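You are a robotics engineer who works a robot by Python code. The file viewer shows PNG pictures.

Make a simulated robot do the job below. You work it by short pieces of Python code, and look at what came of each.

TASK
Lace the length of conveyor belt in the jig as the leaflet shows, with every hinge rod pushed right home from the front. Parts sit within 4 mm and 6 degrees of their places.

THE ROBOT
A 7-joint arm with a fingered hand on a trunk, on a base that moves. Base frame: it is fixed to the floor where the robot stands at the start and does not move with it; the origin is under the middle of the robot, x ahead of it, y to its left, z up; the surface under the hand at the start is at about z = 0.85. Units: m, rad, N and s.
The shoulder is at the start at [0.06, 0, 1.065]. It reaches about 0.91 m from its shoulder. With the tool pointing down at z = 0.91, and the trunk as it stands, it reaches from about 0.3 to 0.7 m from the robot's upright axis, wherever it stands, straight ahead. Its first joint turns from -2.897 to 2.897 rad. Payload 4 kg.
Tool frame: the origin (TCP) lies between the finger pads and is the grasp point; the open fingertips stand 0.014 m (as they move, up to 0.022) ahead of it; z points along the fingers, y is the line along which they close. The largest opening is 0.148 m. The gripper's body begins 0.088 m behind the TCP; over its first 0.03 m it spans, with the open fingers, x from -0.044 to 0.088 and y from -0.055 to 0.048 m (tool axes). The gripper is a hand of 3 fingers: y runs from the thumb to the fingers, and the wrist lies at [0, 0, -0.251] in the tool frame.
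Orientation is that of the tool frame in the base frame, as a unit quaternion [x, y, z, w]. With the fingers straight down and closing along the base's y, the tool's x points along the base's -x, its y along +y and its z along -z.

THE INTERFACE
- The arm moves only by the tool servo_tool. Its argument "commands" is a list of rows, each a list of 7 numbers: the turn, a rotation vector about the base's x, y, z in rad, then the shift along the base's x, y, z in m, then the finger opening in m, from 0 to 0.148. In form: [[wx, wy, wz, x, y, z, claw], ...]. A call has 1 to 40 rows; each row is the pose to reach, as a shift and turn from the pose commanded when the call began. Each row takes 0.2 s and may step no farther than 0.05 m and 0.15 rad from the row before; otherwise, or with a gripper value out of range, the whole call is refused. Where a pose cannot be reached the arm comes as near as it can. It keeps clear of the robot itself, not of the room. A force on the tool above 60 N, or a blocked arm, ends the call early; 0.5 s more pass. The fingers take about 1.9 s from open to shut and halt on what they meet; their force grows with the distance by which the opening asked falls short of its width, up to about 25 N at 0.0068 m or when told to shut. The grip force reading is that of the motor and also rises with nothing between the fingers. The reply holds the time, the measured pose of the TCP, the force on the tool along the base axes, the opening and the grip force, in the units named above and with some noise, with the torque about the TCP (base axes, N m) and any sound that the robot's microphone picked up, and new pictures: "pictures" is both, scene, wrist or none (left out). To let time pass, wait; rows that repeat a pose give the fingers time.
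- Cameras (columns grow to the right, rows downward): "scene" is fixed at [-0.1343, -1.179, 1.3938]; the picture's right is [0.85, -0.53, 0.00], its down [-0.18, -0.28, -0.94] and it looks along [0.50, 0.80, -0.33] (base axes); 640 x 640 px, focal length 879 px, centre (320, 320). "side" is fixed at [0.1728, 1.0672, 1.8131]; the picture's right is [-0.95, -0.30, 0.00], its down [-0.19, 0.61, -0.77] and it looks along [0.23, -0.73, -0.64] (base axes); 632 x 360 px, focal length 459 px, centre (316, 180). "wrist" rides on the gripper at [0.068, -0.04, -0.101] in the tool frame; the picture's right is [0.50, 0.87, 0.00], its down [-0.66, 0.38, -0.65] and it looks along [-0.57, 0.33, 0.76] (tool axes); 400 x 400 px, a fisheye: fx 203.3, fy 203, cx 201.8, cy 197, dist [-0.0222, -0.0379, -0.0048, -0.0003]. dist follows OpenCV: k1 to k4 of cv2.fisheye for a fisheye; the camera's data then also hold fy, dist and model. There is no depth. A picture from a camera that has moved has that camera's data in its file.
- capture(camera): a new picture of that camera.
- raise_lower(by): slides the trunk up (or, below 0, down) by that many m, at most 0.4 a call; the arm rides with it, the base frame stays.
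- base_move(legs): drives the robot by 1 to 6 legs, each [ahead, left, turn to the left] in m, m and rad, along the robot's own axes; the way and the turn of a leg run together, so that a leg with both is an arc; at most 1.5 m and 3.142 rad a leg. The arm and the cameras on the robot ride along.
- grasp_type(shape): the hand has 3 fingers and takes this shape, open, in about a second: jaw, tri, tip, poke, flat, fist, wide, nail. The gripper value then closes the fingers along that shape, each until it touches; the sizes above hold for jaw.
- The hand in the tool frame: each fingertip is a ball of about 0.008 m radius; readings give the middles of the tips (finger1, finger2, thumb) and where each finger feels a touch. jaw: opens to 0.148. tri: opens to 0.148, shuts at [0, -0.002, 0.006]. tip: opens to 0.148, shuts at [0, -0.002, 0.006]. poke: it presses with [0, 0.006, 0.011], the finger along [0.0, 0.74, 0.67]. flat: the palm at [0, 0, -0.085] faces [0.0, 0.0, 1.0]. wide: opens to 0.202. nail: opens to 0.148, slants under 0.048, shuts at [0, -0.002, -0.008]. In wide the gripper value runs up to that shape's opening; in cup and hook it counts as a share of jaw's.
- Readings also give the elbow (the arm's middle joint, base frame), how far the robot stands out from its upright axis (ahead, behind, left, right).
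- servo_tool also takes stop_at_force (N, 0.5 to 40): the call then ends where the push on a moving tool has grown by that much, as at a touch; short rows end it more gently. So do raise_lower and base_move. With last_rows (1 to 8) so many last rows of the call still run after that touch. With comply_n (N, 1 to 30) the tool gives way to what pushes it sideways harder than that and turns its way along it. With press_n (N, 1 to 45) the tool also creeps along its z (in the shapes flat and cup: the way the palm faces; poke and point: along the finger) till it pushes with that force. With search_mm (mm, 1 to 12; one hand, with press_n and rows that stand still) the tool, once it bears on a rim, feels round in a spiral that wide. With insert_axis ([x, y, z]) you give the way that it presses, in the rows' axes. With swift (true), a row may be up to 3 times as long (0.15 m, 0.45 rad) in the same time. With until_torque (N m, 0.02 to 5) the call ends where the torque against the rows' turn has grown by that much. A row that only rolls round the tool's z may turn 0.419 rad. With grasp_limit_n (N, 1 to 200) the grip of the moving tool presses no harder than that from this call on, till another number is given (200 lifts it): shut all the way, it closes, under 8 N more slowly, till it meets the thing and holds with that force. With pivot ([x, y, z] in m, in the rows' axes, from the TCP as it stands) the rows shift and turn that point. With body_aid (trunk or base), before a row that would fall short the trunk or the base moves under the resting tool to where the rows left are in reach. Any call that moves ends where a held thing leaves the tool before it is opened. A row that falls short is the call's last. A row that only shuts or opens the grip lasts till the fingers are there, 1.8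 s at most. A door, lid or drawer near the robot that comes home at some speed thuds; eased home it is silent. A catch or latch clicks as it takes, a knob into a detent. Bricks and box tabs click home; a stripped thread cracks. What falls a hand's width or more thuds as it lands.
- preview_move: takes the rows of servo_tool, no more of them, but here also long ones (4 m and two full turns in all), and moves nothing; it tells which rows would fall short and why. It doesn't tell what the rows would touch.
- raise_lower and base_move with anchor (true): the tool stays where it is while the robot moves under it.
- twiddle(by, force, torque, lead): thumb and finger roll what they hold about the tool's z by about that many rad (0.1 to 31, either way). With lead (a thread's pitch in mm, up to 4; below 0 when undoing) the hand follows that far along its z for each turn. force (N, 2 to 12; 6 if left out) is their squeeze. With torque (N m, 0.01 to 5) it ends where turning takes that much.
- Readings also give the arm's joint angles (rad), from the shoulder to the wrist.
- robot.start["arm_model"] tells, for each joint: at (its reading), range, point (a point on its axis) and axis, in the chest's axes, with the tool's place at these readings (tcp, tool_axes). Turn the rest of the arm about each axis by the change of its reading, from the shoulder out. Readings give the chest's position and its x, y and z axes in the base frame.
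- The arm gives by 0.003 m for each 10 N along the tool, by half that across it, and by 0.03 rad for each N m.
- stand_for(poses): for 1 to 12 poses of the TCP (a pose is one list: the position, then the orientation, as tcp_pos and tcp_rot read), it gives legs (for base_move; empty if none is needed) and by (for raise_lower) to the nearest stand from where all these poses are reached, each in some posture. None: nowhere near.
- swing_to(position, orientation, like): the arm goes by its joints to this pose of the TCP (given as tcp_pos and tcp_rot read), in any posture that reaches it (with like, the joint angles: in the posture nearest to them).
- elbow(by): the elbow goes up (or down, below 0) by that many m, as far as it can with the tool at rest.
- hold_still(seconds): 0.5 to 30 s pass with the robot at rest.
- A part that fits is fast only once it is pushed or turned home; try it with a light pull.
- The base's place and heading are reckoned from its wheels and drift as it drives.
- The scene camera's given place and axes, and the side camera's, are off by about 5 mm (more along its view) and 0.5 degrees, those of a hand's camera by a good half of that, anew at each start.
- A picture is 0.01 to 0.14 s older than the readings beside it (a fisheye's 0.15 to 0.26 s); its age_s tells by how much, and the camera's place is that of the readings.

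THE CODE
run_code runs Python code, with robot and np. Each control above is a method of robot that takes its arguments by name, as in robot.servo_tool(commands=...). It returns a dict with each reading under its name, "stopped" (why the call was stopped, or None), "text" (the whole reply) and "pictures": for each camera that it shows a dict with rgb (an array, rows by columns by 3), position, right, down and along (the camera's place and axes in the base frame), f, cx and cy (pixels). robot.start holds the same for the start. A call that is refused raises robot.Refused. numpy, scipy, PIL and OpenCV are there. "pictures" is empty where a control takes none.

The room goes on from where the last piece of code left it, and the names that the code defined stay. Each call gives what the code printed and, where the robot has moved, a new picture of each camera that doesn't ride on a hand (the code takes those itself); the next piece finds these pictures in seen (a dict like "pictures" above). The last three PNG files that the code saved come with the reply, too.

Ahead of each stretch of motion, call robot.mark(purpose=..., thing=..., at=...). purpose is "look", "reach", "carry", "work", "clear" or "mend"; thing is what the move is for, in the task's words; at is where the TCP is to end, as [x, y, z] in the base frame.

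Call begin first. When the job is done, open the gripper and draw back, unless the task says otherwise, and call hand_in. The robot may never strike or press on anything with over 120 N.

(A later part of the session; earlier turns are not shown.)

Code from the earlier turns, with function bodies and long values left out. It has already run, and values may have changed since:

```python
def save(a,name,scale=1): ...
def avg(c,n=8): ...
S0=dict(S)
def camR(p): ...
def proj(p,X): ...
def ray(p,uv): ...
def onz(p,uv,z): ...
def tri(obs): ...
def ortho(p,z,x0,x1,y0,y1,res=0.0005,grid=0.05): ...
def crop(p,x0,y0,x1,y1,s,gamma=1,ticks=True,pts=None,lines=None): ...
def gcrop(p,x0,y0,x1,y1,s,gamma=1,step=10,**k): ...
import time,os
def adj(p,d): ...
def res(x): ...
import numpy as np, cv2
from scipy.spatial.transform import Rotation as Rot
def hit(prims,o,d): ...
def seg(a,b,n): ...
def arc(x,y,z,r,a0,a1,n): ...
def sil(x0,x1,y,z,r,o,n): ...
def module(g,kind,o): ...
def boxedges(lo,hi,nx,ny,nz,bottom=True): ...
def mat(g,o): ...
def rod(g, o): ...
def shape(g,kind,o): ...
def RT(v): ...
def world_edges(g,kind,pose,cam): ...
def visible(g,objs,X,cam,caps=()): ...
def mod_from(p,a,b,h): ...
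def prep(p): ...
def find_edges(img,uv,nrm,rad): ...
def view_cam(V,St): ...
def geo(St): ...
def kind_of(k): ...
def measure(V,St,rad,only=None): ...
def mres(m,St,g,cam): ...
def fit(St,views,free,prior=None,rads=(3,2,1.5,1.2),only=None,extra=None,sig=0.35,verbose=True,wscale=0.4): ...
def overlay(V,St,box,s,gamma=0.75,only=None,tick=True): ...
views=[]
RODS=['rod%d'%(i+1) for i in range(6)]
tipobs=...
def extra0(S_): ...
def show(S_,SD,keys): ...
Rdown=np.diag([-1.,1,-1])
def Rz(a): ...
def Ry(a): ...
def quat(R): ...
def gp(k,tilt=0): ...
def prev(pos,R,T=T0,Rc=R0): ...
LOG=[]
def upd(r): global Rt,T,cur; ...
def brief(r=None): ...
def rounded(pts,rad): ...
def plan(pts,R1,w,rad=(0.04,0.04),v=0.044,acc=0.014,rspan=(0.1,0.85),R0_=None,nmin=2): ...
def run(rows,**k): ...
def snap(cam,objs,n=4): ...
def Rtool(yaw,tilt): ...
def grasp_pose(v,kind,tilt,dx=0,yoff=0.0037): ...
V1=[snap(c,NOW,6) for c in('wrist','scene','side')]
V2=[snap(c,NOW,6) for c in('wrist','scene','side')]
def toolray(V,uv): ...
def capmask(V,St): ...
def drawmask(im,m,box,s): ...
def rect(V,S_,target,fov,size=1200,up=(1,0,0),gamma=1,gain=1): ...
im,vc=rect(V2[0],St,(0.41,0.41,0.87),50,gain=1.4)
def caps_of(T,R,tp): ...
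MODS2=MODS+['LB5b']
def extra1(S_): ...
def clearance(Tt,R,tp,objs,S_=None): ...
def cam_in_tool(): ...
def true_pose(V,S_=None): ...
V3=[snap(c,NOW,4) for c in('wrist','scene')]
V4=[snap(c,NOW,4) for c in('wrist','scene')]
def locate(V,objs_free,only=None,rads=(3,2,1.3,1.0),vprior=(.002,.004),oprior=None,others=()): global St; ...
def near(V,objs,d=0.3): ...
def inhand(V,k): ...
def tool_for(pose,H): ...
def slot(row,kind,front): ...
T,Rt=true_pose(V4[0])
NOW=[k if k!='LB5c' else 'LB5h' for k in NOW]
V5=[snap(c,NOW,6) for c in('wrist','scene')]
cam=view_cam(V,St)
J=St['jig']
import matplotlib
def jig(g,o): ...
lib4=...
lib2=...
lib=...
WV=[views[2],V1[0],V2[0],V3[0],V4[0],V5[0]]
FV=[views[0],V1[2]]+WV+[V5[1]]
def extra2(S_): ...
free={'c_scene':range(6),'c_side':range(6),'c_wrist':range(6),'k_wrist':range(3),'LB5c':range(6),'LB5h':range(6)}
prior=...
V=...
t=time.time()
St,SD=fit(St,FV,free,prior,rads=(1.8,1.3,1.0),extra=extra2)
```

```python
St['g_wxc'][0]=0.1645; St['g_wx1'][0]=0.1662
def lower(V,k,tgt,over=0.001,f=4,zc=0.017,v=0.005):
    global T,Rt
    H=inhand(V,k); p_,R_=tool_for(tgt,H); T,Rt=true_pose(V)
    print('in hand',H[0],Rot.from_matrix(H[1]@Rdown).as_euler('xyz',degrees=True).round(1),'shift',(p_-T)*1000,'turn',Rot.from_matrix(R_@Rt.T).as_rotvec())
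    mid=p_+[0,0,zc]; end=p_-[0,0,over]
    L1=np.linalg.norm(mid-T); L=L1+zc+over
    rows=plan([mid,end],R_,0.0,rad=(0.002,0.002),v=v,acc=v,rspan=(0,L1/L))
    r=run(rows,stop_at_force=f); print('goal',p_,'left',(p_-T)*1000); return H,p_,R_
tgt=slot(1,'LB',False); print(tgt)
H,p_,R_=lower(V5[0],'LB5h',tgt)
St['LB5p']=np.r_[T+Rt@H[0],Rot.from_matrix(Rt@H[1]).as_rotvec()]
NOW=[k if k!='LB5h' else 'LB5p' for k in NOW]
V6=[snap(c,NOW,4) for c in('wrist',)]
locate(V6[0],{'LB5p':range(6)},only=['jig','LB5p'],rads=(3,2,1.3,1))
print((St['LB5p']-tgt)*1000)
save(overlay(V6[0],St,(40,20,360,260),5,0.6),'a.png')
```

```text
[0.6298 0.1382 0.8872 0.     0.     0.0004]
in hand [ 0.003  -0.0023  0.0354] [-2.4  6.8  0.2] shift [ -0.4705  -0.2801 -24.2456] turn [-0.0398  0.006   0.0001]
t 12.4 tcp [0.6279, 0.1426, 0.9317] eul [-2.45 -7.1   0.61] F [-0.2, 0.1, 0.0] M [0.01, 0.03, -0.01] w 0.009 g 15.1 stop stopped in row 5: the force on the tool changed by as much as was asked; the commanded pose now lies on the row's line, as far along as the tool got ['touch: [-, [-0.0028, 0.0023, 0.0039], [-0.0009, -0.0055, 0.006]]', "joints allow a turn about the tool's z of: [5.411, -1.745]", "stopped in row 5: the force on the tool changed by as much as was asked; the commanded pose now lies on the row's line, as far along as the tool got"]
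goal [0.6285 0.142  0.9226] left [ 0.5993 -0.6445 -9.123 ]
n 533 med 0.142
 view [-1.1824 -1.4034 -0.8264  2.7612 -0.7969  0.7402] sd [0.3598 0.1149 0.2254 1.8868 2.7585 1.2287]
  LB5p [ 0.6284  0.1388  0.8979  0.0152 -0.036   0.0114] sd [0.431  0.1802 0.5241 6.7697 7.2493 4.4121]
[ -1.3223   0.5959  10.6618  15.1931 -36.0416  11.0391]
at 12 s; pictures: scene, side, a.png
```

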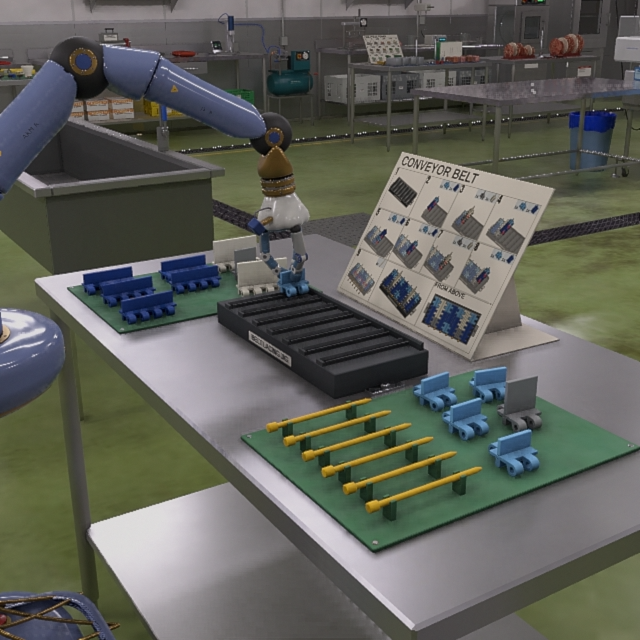

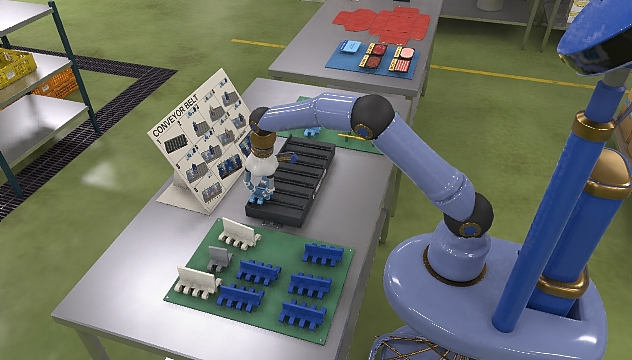

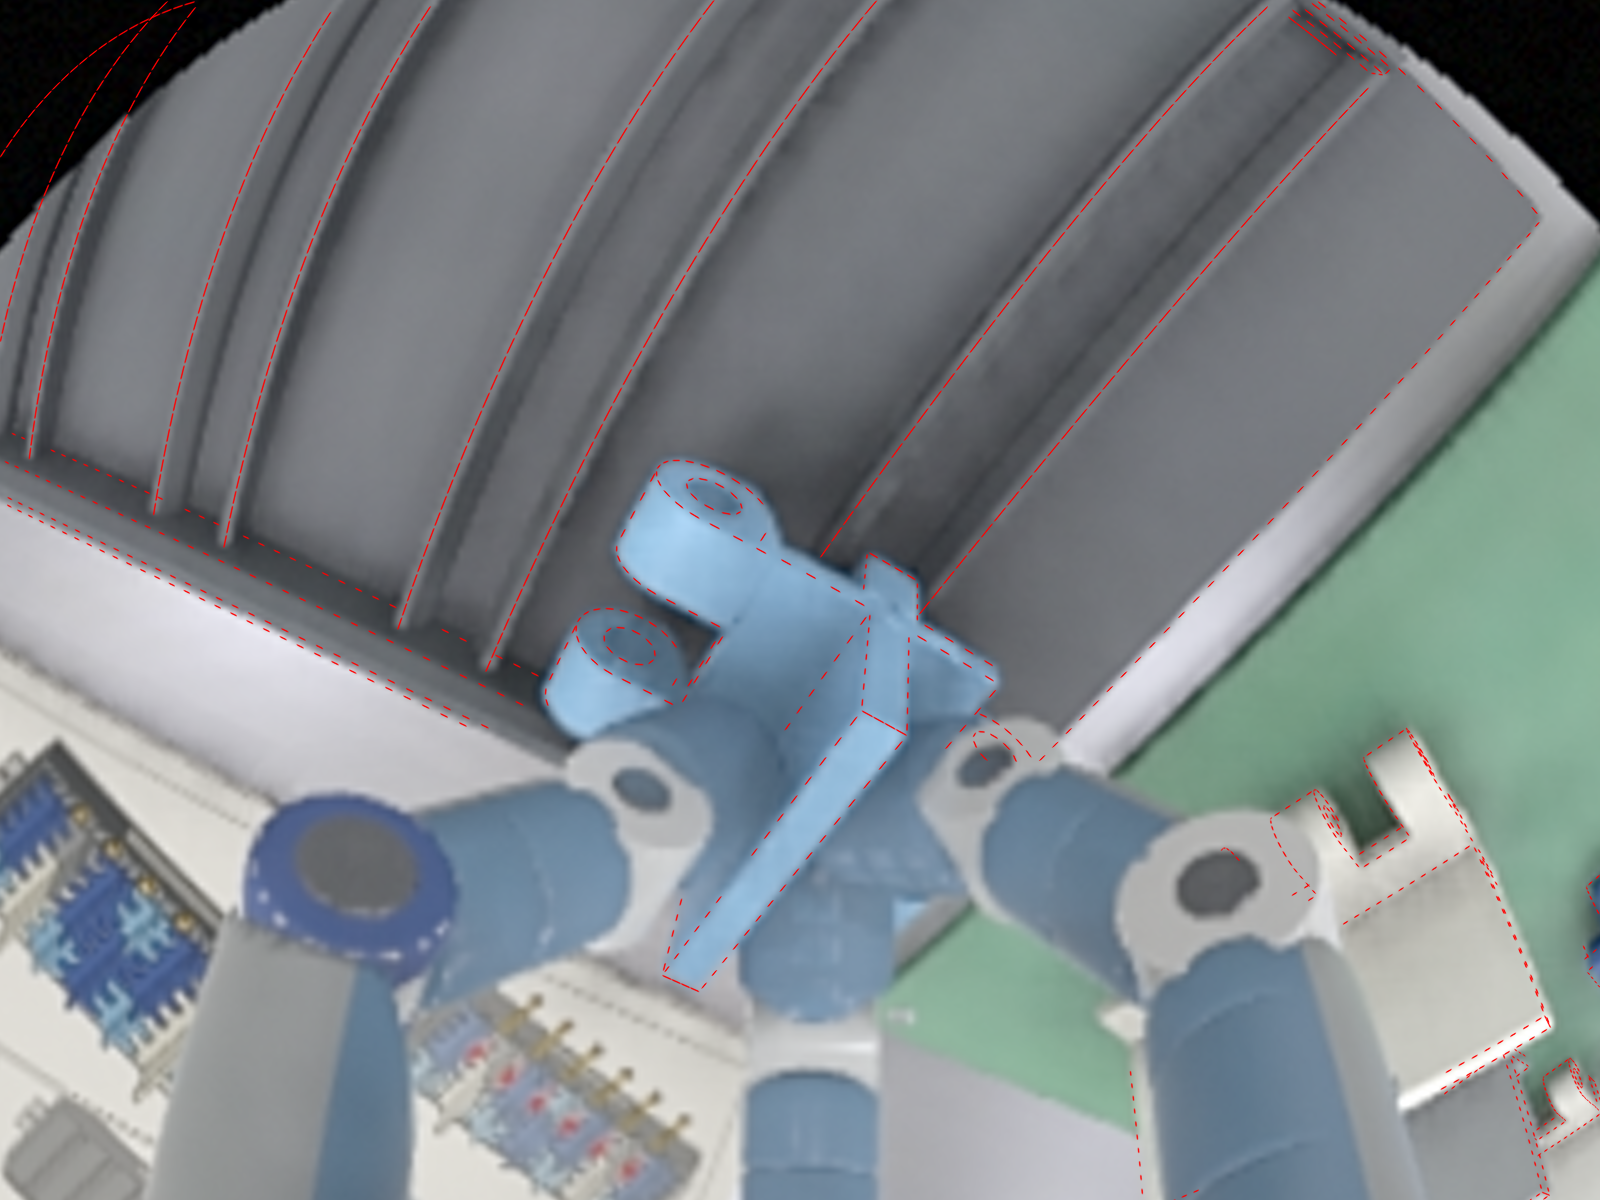

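```python
V6+=[snap(c,NOW,8) for c in('scene','side')]
save(overlay(V6[1],St,(265,255,335,315),18,0.55),'a.png')
save(crop(V6[1]['p'],265,255,335,315,18,0.55),'b.png')
save(overlay(V6[2],St,(235,170,295,225),18,0.6),'c.png')
for L_ in LOG[-3:]: print(L_['tcp_pos'],L_['fingertips'],L_.get('touch'))
print(cur['text'])
```

```text
[0.5341, 0.2601, 0.8901] [[0.0136, 0.0084, 0.0065], [-0.0086, 0.0062, 0.0052], [-0.0001, -0.0129, 0.0055]] [None, [-0.0091, -0.0018, 0.0064], [-0.0004, -0.0062, 0.0061]]
[0.6277, 0.1417, 0.9462] [[0.006, 0.0062, 0.0031], [-0.0051, 0.0055, 0.0036], [-0.0007, -0.0112, 0.0052]] [[0.0025, 0.0026, 0.0038], [-0.0036, 0.0029, 0.0046], [-0.0006, -0.0062, 0.0056]]
[0.6279, 0.1426, 0.9317] [[0.006, 0.0062, 0.0031], [-0.0051, 0.0055, 0.0036], [-0.0001, -0.0107, 0.0054]] [None, [-0.0028, 0.0023, 0.0039], [-0.0009, -0.0055, 0.006]]
time_s: 12.4
tcp_pos: [0.6279, 0.1426, 0.9317]
tcp_rot: [-0.004, 0.998, -0.021, 0.062]
contact_force: [-0.2, 0.1, 0.0]
ft_torque: [0.01, 0.03, -0.01]
gripper_width: 0.009
grasp_force: 15.1
shape: jaw
fingertips: [[0.006, 0.0062, 0.0031], [-0.0051, 0.0055, 0.0036], [-0.0001, -0.0107, 0.0054]]
touch: [-, [-0.0028, 0.0023, 0.0039], [-0.0009, -0.0055, 0.006]]
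joint angles: [-0.138, 0.712, -0.415, 1.396, 0.302, 0.965, -1.902]
elbow: [0.3061, 0.2366, 1.299]
joints allow a turn about the tool's z of: [5.411, -1.745]
trunk travel left (down, up): [-0.5, 0.09]
robot x, y, heading: [0.0055, 0.218, 0.0]
stands out: [0.672, 0.285, 0.323, 0.3]
chest position: [0.0005, 0.2209, 1.0637]
chest axes: [[1.0, 0.0005, -0.0001], [-0.0005, 1.0, 0.0], [0.0001, 0.0, 1.0]]
stopped in row 5: the force on the tool changed by as much as was asked; the commanded pose now lies on the row's line, as far along as the tool got
at 12 s; pictures: a.png, b.png, c.png
```

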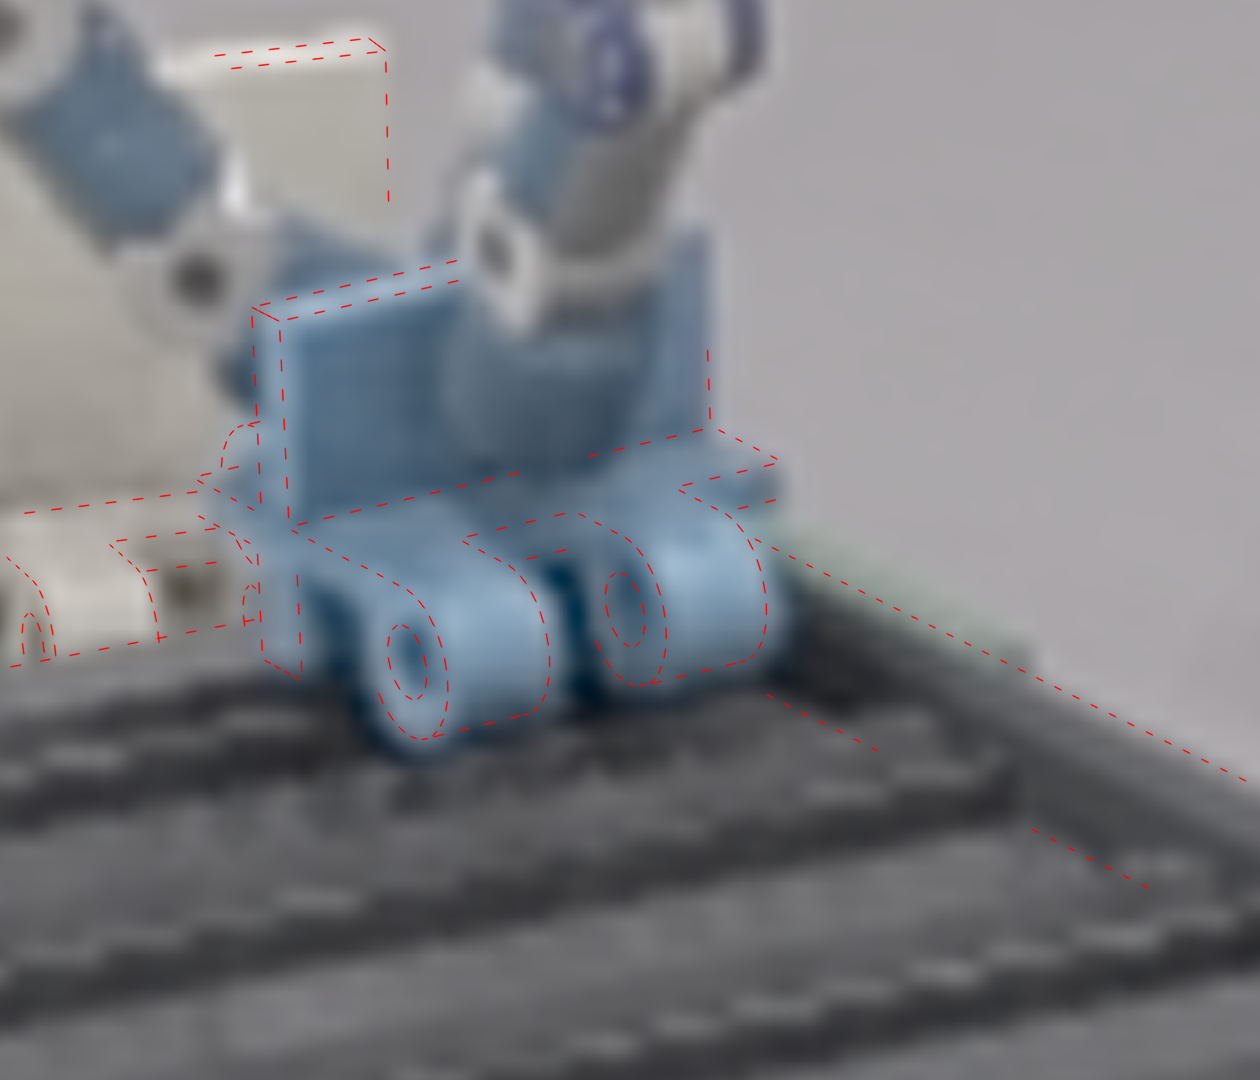

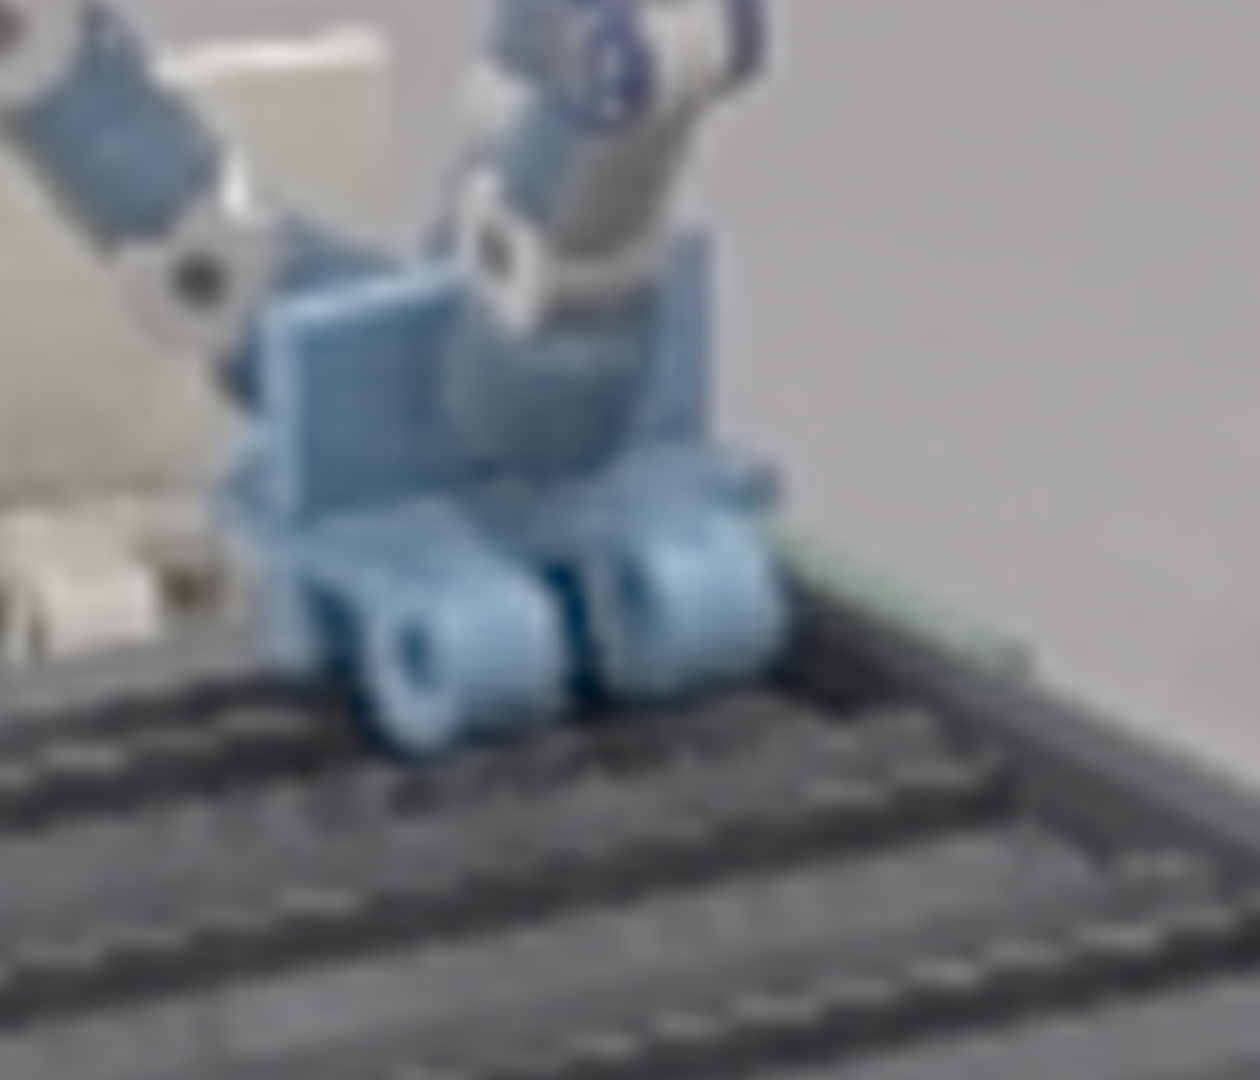

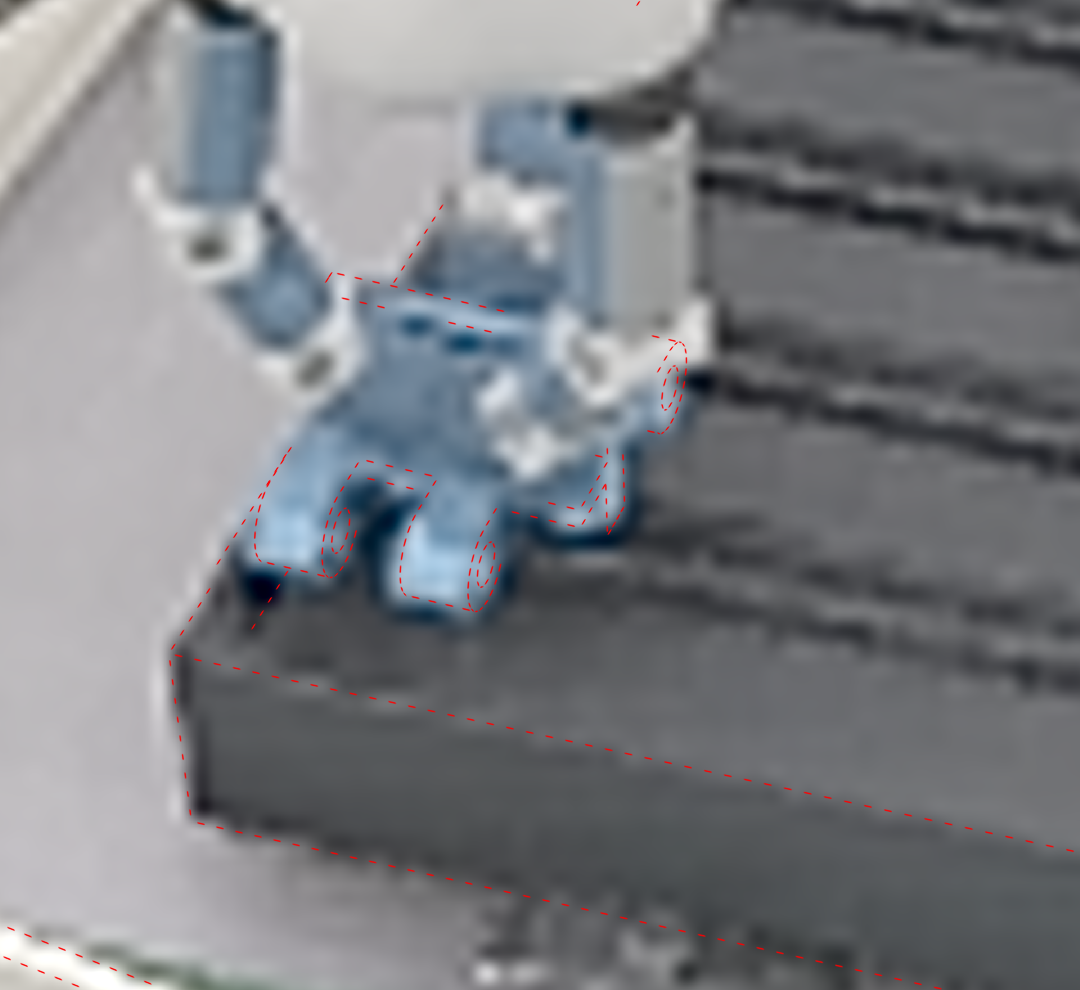

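```python
locate(V6[0],{'LB5p':range(6)},only=['jig','LB5p','WH1'],rads=(1.5,1.2,1),others=V6[1:],vprior=(.001,.003))
print((St['LB5p']-tgt)*1000); H6=inhand(V6[0],'LB5p'); print(H6[0],Rot.from_matrix(H6[1]@Rdown).as_euler('xyz',degrees=True), true_pose(V6[0])[0])
locate(V5[0],{'LB5h':range(6)},only=['jig','LB5h','WH1'],rads=(1.5,1.2,1),others=V5[1:],vprior=(.001,.003))
print((St['LB5h']-tgt)*1000); H5=inhand(V5[0],'LB5h'); print(H5[0],Rot.from_matrix(H5[1]@Rdown).as_euler('xyz',degrees=True), true_pose(V5[0])[0])
def plot(curves,xl,yl,name,W=1400,Hh=700,xt=1):
    im=np.full((Hh,W,3),255,np.uint8); fx=lambda x:(x-xl[0])/(xl[1]-xl[0])*W; fy=lambda y:Hh-(y-yl[0])/(yl[1]-yl[0])*Hh
    for x in np.arange(np.ceil(xl[0]),xl[1],xt):
        cv2.line(im,(int(fx(x)),0),(int(fx(x)),Hh),(220,220,220),1); cv2.putText(im,'%g'%x,(int(fx(x))-10,Hh-5),0,0.45,(0,0,0),1)
    for (x,y),c in zip(curves,[(255,0,0),(0,150,0),(0,0,255),(0,0,0),(200,0,200),(0,180,180)]):
        cv2.polylines(im,[np.stack([fx(x),fy(y)],1).astype(np.int32)],False,c,1,cv2.LINE_AA)
    save(im,name)
cur_=[];J=St['jig']
for V,yy in[(V5[0],0.063),(V6[0],0.063),(V2[0],0.115),(V1[0],0.06),(views[0],-0.14)]:
    cam=view_cam(V,St); xs=np.arange(0.150,0.180,0.0001); ys=np.linspace(yy-0.008,yy+0.008,30); Xg,Yg=np.meshgrid(xs,ys,indexing='ij')
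    uv=proj(cam,np.stack([Xg+J[0],Yg,0*Xg+J[2]],-1)).astype(np.float32)
    cur_.append((xs*1000,cv2.remap(V['img'],uv[...,0],uv[...,1],cv2.INTER_CUBIC).mean((1,2))))
    o=cam['position']-J[:3]; print('slope',(0.161-o[0])/o[2])
plot(cur_,(150,180),(10,110),'a.png')
```

```text
n 2779 med 0.185
 view [-0.3054 -1.5083 -1.0915  2.3898  0.7744 -1.2621] sd [0.1575 0.0681 0.11   0.9337 1.8495 0.6832]
  LB5p [ 0.6293  0.1387  0.8974  0.013  -0.0321  0.01  ] sd [0.1852 0.1638 0.2145 5.3764 6.0802 3.8865]
[ -0.4772   0.4714  10.2251  13.0464 -32.1256   9.5852]
[ 0.0029 -0.0022  0.0334] [-3.0443  5.1811 -0.3219] [0.628  0.1422 0.9308]
n 1723 med 0.17
 view [-0.3535 -0.2232  1.4586  2.0965  1.0296 -0.8892] sd [0.1827 0.0821 0.1212 1.001  1.896  0.6505]
  LB5h [ 0.6305  0.14    0.9113  0.0387 -0.0058  0.0005] sd [0.2302 0.1861 0.2713 6.1286 6.6759 4.6407]
[ 0.798   1.778  24.0464 38.6681 -5.7646  0.1003]
[ 0.0029 -0.0021  0.0355] [-2.3992  6.8418  0.1988] [0.629  0.1422 0.9468]
slope 0.719606350099838
slope 0.8049803433227375
slope 1.6643143198005796
slope 1.0517564220112825
slope 1.5607034395720232
at 12 s; pictures: a.png
```

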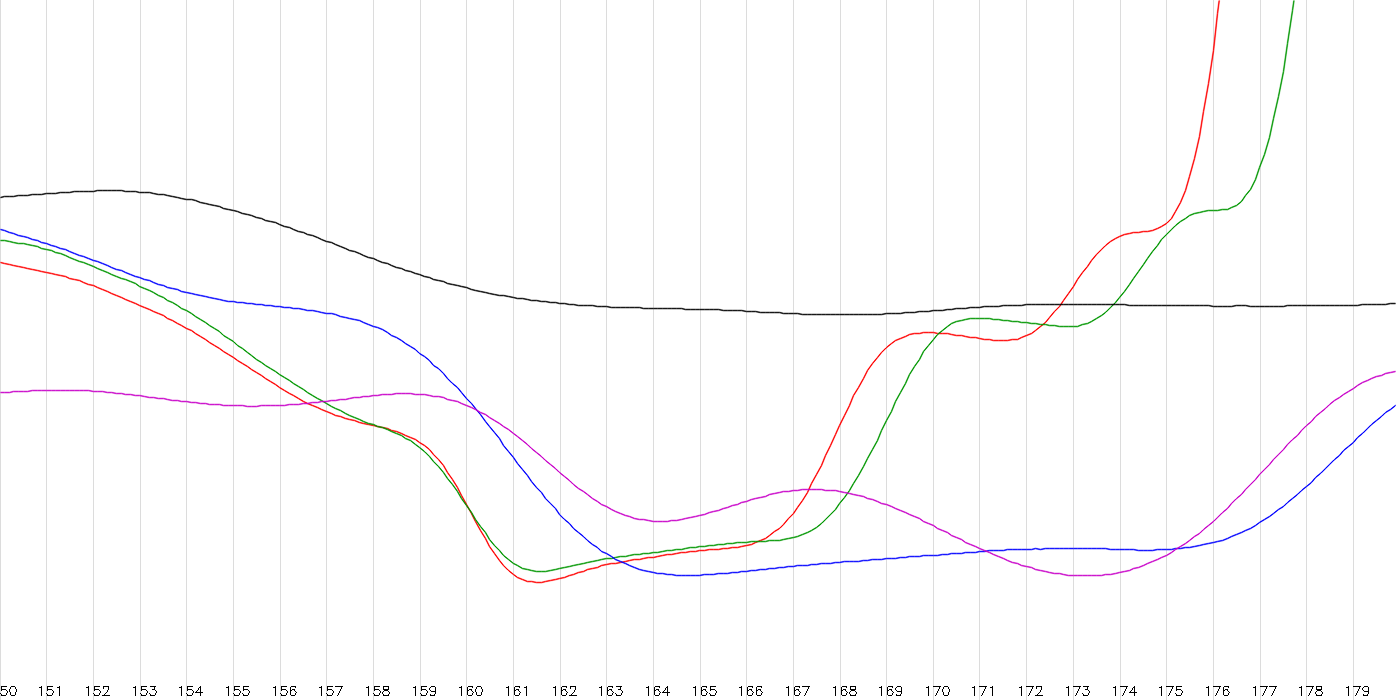

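```python
for k,v in dict(wx0=.1601,wh0=.011,wh=.014,wxc=.163,wx1=.1662).items(): St['g_'+k][0]=v
cur_=[];J=St['jig']
for V in[V5[0],V6[0],V2[0],V3[0],V1[0]]:
    if V is not V1[0]: locate(V,{},only=[k for k in near(V,V['objs']) if k[:2]!='LB'],rads=(1.5,1),vprior=(.001,.003))
    cam=view_cam(V,St); xs=np.arange(-0.01,0.020,0.0001); ys=J[1]+0.1524+np.linspace(-0.002,0.002,10); Xg,Yg=np.meshgrid(xs,ys,indexing='ij')
    uv=proj(cam,np.stack([Xg+J[0],Yg,0*Xg+J[2]],-1)).astype(np.float32)
    cur_.append((xs*1000,cv2.remap(V['img'],uv[...,0],uv[...,1],cv2.INTER_CUBIC).mean((1,2))))
    o=cam['position']-J[:3]; print('slope',(0.005-o[0])/o[2],(0.1524-o[1])/o[2])
plot(cur_,(-10,20),(20,110),'a.png')
im,vc=rect(V6[0],St,J[:3]+[0.008,0.1524,0],16,gain=2.2); save(im,'b.png')
im,vc=rect(V3[0],St,J[:3]+[0.008,0.1524,0],20,gain=2.2); save(im,'c.png')
```

```text
n 938 med 0.145
 view [ 0.0869 -0.1197  1.6602  1.8802  1.392   0.7933] sd [0.1817 0.0622 0.1168 0.6243 1.7708 0.5197]
slope -0.3527443546730271 0.236237656448279
n 848 med 0.163
 view [ 0.0293 -1.3629 -0.9063  1.77   -0.0525  0.5754] sd [0.1605 0.055  0.1056 0.5981 1.7633 0.531 ]
slope -0.38420193031272426 0.2375809171503606
n 2076 med 0.178
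 view [-0.3198  0.3723  0.0687  0.6047 -0.1072 -0.0087] sd [0.0693 0.0571 0.0703 0.5316 0.5633 0.3376]
slope 0.48202067388523834 -0.7990926950752721
n 1289 med 0.197
 view [ 0.3554 -0.312  -0.2903 -5.6378  2.0994  1.0759] sd [0.0686 0.0609 0.0677 0.5646 0.763  0.4489]
slope 0.568843100381709 -1.1011200508304737
slope 0.5561412377341082 -0.20484135554188126
at 12 s; pictures: a.png, b.png, c.png
```

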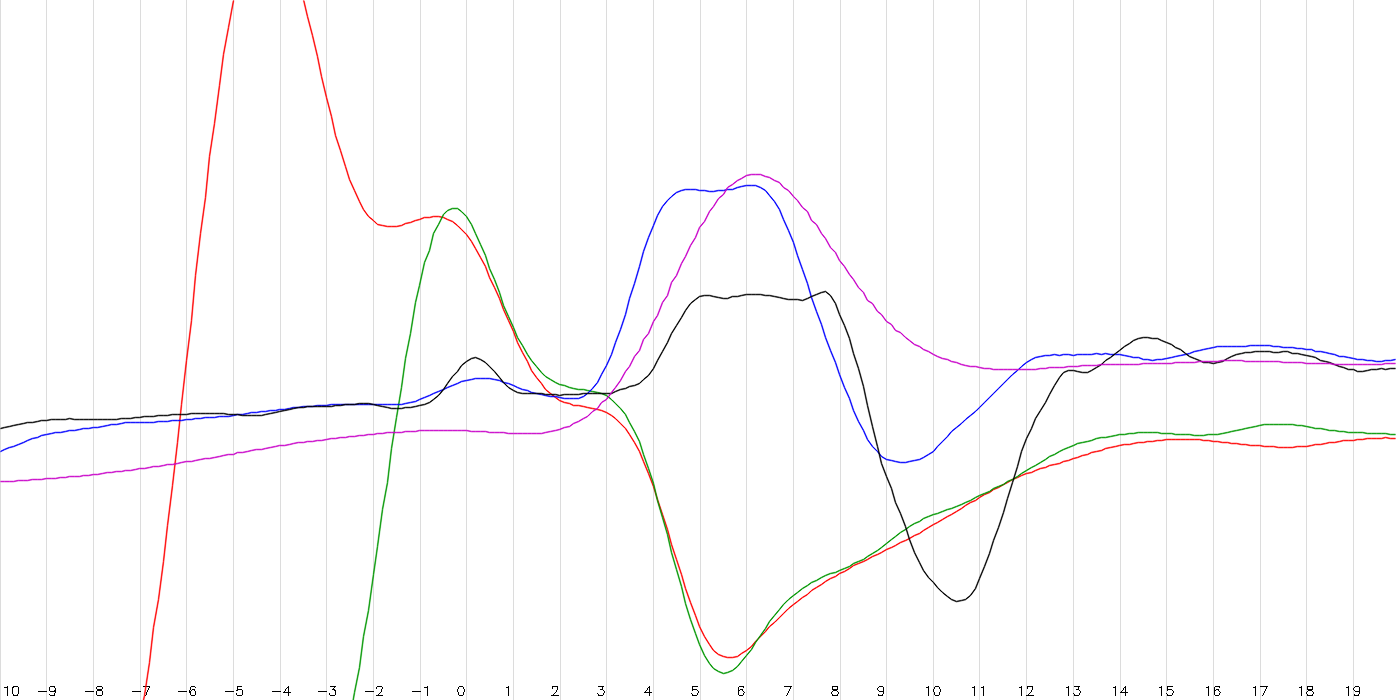

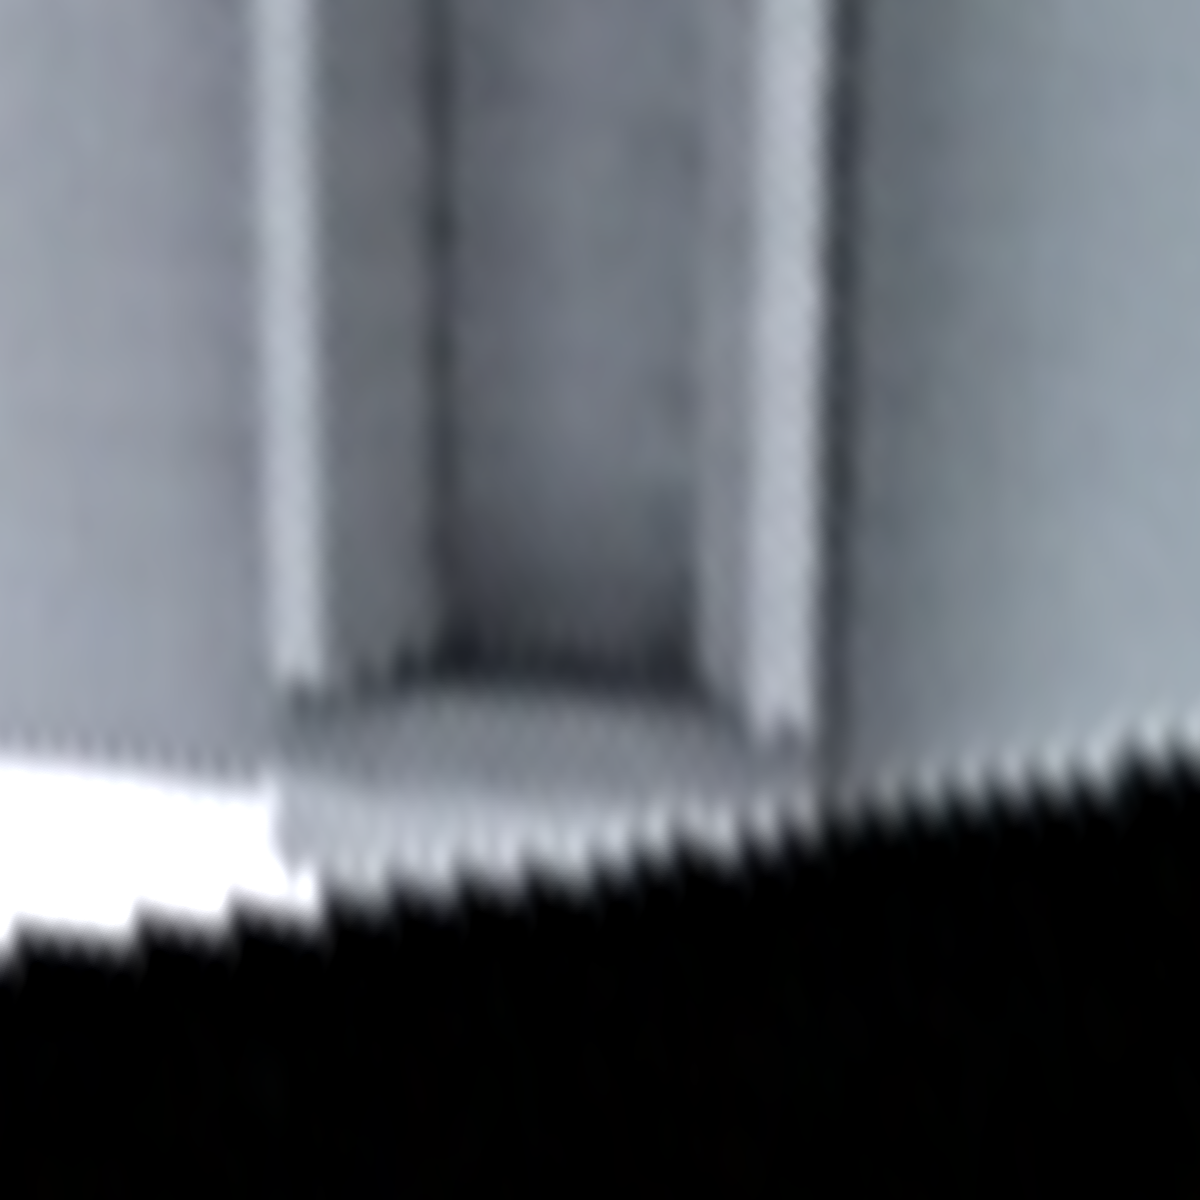

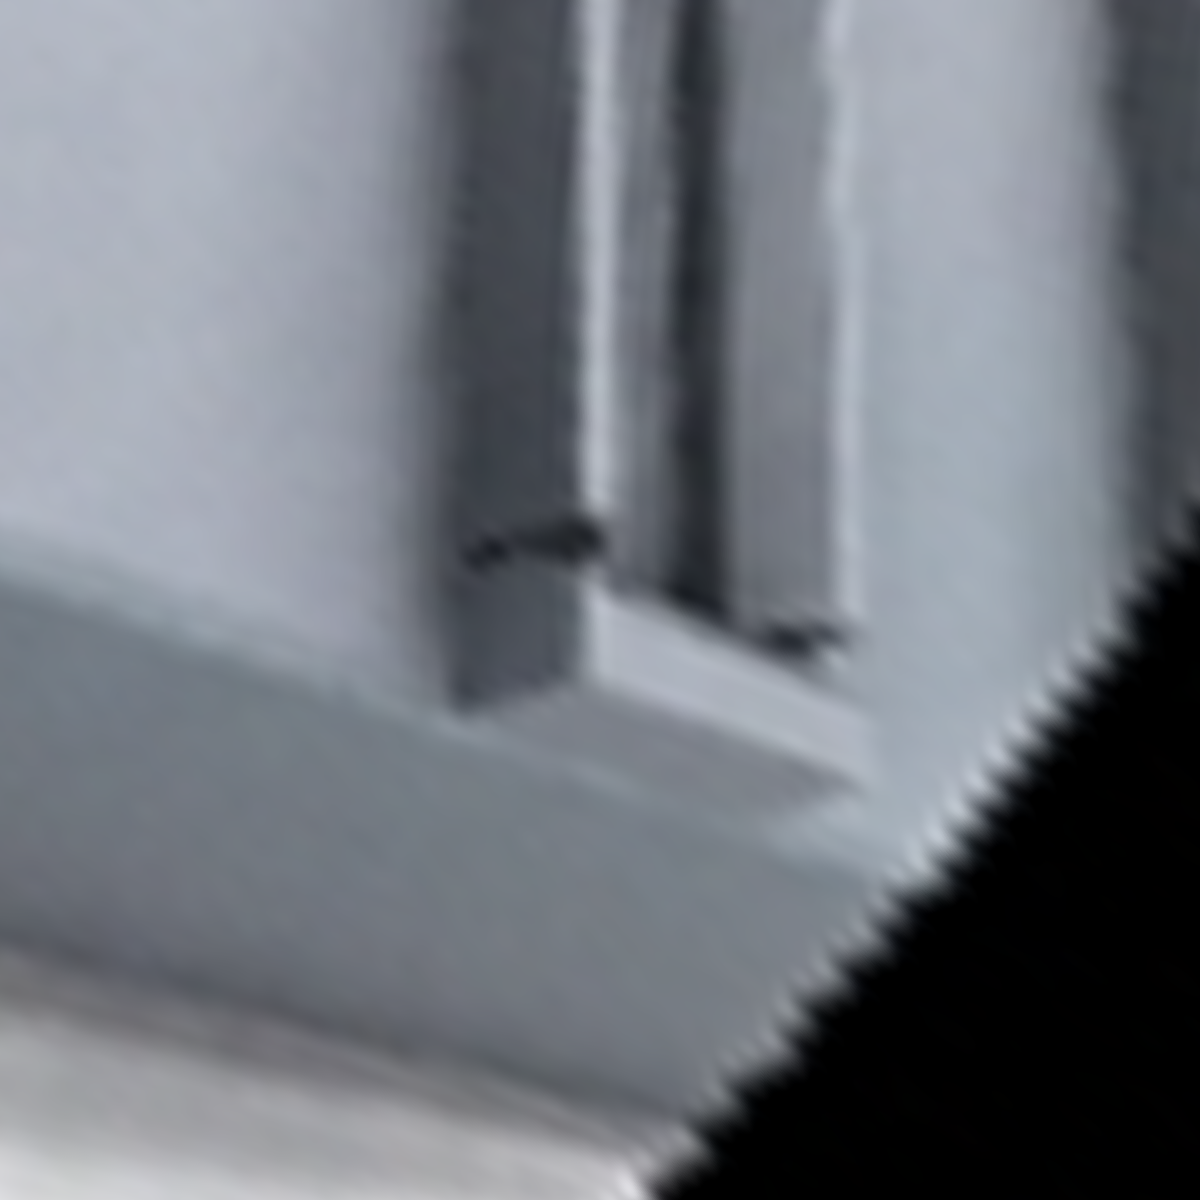

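```python
for k,v in dict(sx0=.0002,sxc=.0034,sx1=.006,sh=.0076,sh0=.005).items(): St['g_'+k][0]=v
XC=0.0831
locate(V6[0],{'LB5p':range(6)},only=['jig','LB5p','WH1'],rads=(1.5,1),others=V6[1:],vprior=(.001,.003))
tgt=slot(1,'LB',False); print((St['LB5p']-tgt)*1000)
H,p_,R_=lower(V6[0],'LB5p',tgt,over=0.002,f=5,zc=0.0085,v=0.004)
St['LB5q']=np.r_[T+Rt@H[0],Rot.from_matrix(Rt@H[1]).as_rotvec()]
NOW=[k if k!='LB5p' else 'LB5q' for k in NOW]
V7=[snap(c,NOW,4) for c in('wrist','scene','side')]
locate(V7[0],{'LB5q':range(6)},only=['jig','LB5q','WH1'],rads=(3,2,1.3,1),others=V7[1:],vprior=(.001,.003))
print((St['LB5q']-tgt)*1000)
save(overlay(V7[0],St,(40,20,360,260),5,0.6),'a.png')
```

```text
n 2824 med 0.198
 view [-0.019  -1.3514 -0.9278  1.4029 -0.3349  0.4457] sd [0.1539 0.0639 0.1097 0.9187 1.8422 0.6425]
  LB5p [ 0.6295  0.1388  0.8975  0.0121 -0.0306  0.0132] sd [0.1849 0.1659 0.2183 5.4472 6.1379 3.9757]
[  1.2726   0.6288  10.3048  12.0669 -30.6434  12.8006]
in hand [ 0.003  -0.0022  0.0335] [-3.1  5.3 -0.4] shift [ -0.1992  -0.2163 -10.3295] turn [-0.0121  0.0306 -0.0128]
t 14.1 tcp [0.6284, 0.143, 0.9224] eul [-3.34 -5.39  0.16] F [-1.0, -0.6, 2.2] M [-0.02, -0.01, 0.02] w 0.0087 g 15.8 stop stopped in row 4: the force on the tool changed by as much as was asked; the commanded pose now lies on the row's line, as far along as the tool got ['touch: [-, [-0.0029, 0.0027, 0.0041], [0.0005, -0.0071, 0.005]]', "joints allow a turn about the tool's z of: [5.236, -1.745]", "stopped in row 4: the force on the tool changed by as much as was asked; the commanded pose now lies on the row's line, as far along as the tool got"]
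goal [0.6281 0.1421 0.9207] left [-0.2774 -0.863  -1.7414]
n 2823 med 0.203
 view [-0.2743 -1.7137 -0.7394  0.4771 -0.201   1.3077] sd [0.1419 0.0579 0.107  0.9126 1.8155 0.6238]
  LB5q [ 0.6284  0.138   0.8884 -0.0014 -0.0022  0.0049] sd [0.1827 0.166  0.2234 5.4771 6.0567 3.8375]
[ 0.1165 -0.2343  1.1764 -1.375  -2.173   4.532 ]
at 14 s; pictures: scene, side, a.png
```

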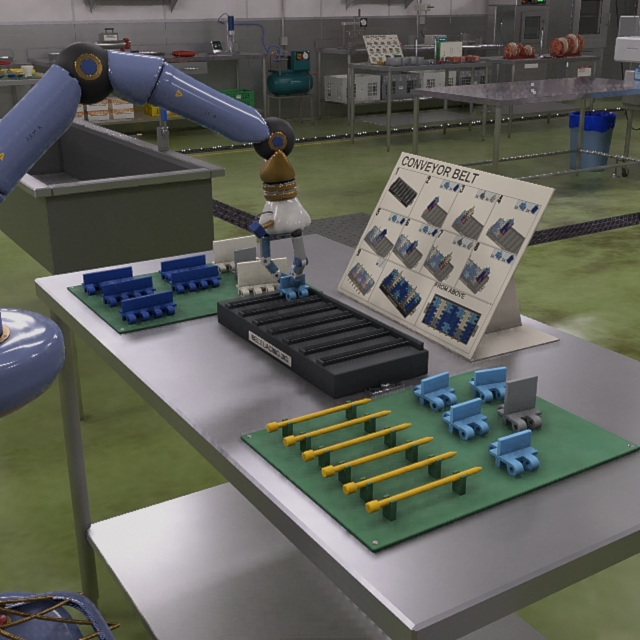

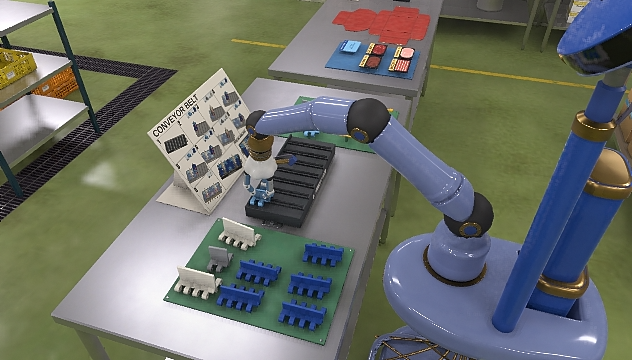

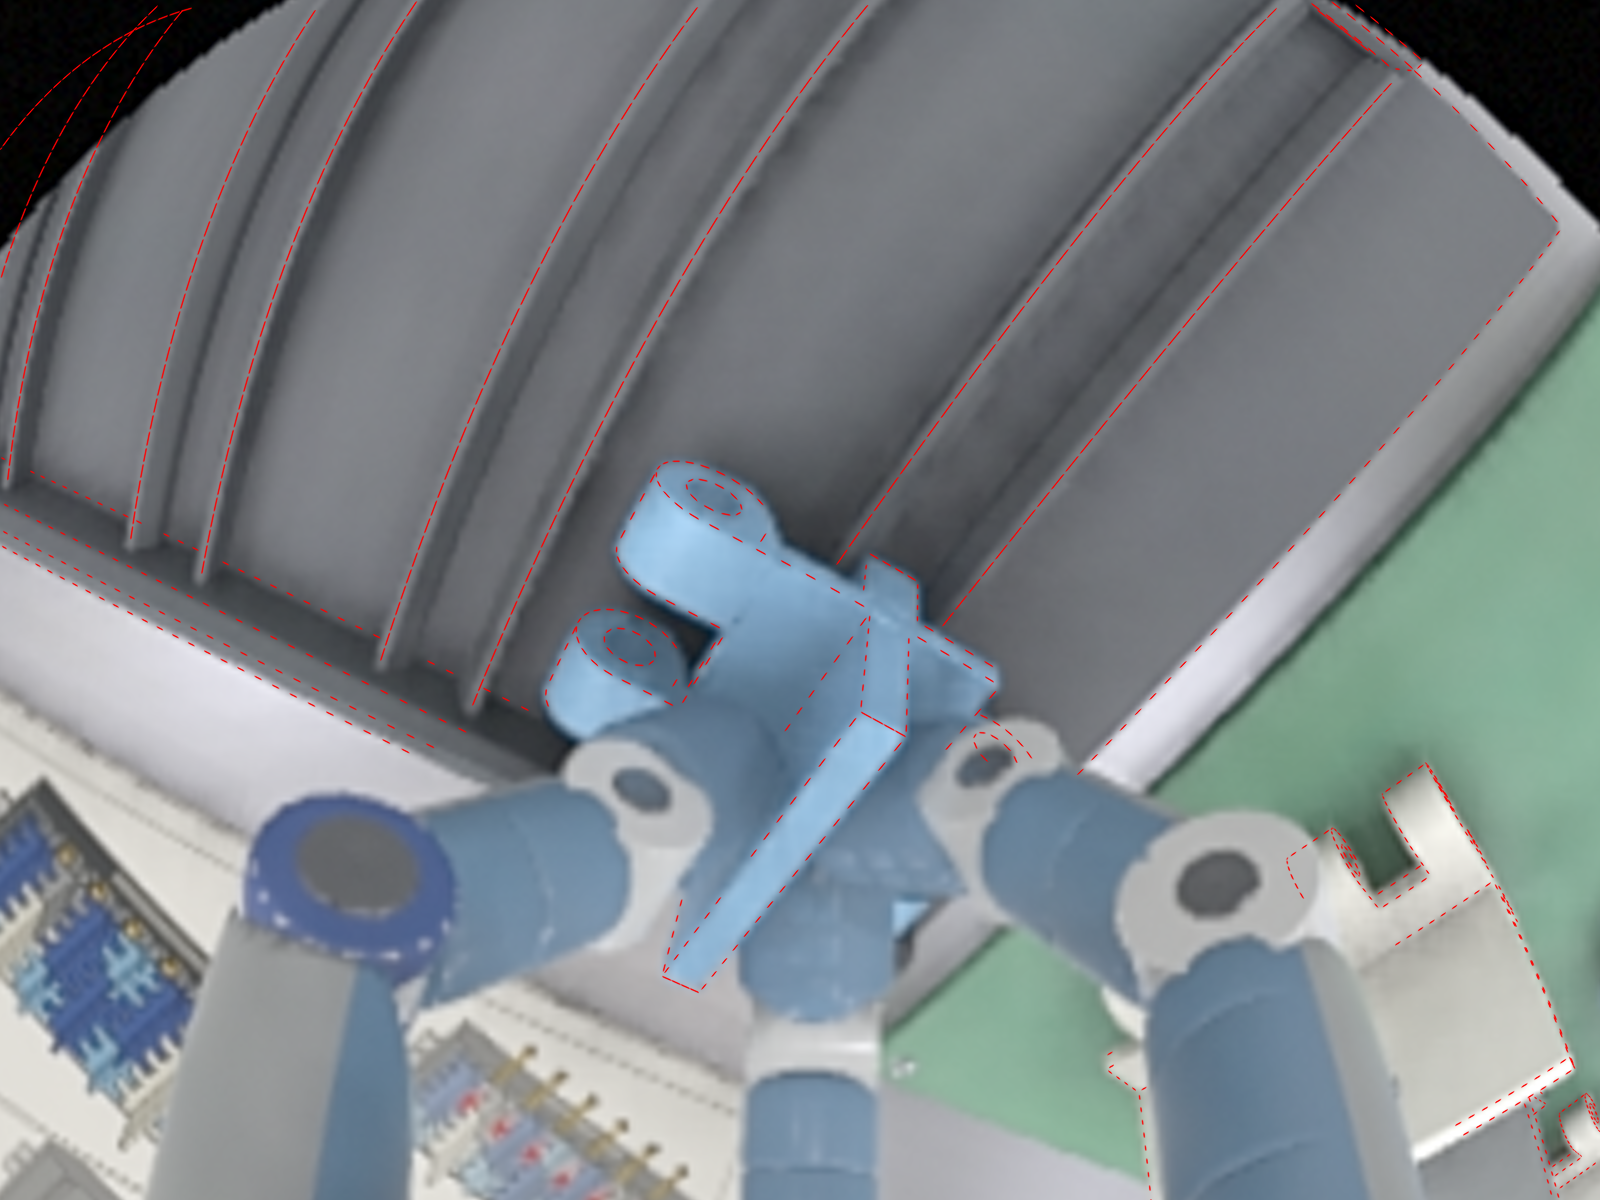

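```python
robot.mark(purpose='clear',thing='light blue belt module in row 1',at=(T+[0,0,0.04]).tolist())
run([[0,0,0,0,0,0,0.038]]); print(cur['fingertips'])
St['LB_1']=St['LB5q'].copy(); NOW=[k if k!='LB5q' else 'LB_1' for k in NOW]
V8=[snap(c,NOW,4) for c in('wrist','scene','side')]
locate(V8[0],{'LB_1':range(6)},only=['jig','LB_1','WH1'],rads=(2,1.3,1),others=V8[1:],vprior=(.001,.003))
print((St['LB_1']-tgt)*1000)
save(overlay(V8[0],St,(100,60,300,240),7,0.7),'a.png')
```

```text
t 15.4 tcp [0.6285, 0.1428, 0.9227] eul [-3.33 -5.27  0.15] F [0.4, -0.5, 3.0] M [0.05, 0.0, -0.01] w 0.0389 g 0.1 stop None ['mean force: [0.37, -0.17, 1.32]', 'touch: [[0.0213, 0.0142, 0.0145], -, -]', "joints allow a turn about the tool's z of: [5.236, -1.745]"]
[[0.0226, 0.013, 0.0046], [-0.0242, 0.014, 0.0057], [-0.0006, -0.0266, 0.0058]]
n 2499 med 0.22
 view [-0.3446 -1.2491 -0.5207 -0.948   0.9485 -0.4241] sd [0.1617 0.1674 0.1586 1.3624 2.244  1.2374]
  LB_1 [ 0.6274  0.1377  0.889  -0.0139 -0.0394 -0.0025] sd [0.2066 0.2961 0.2152 9.0145 7.6884 5.9627]
[ -0.8653  -0.516    1.8198 -13.8605 -39.3772  -2.8964]
at 15 s; pictures: scene, side, a.png
```

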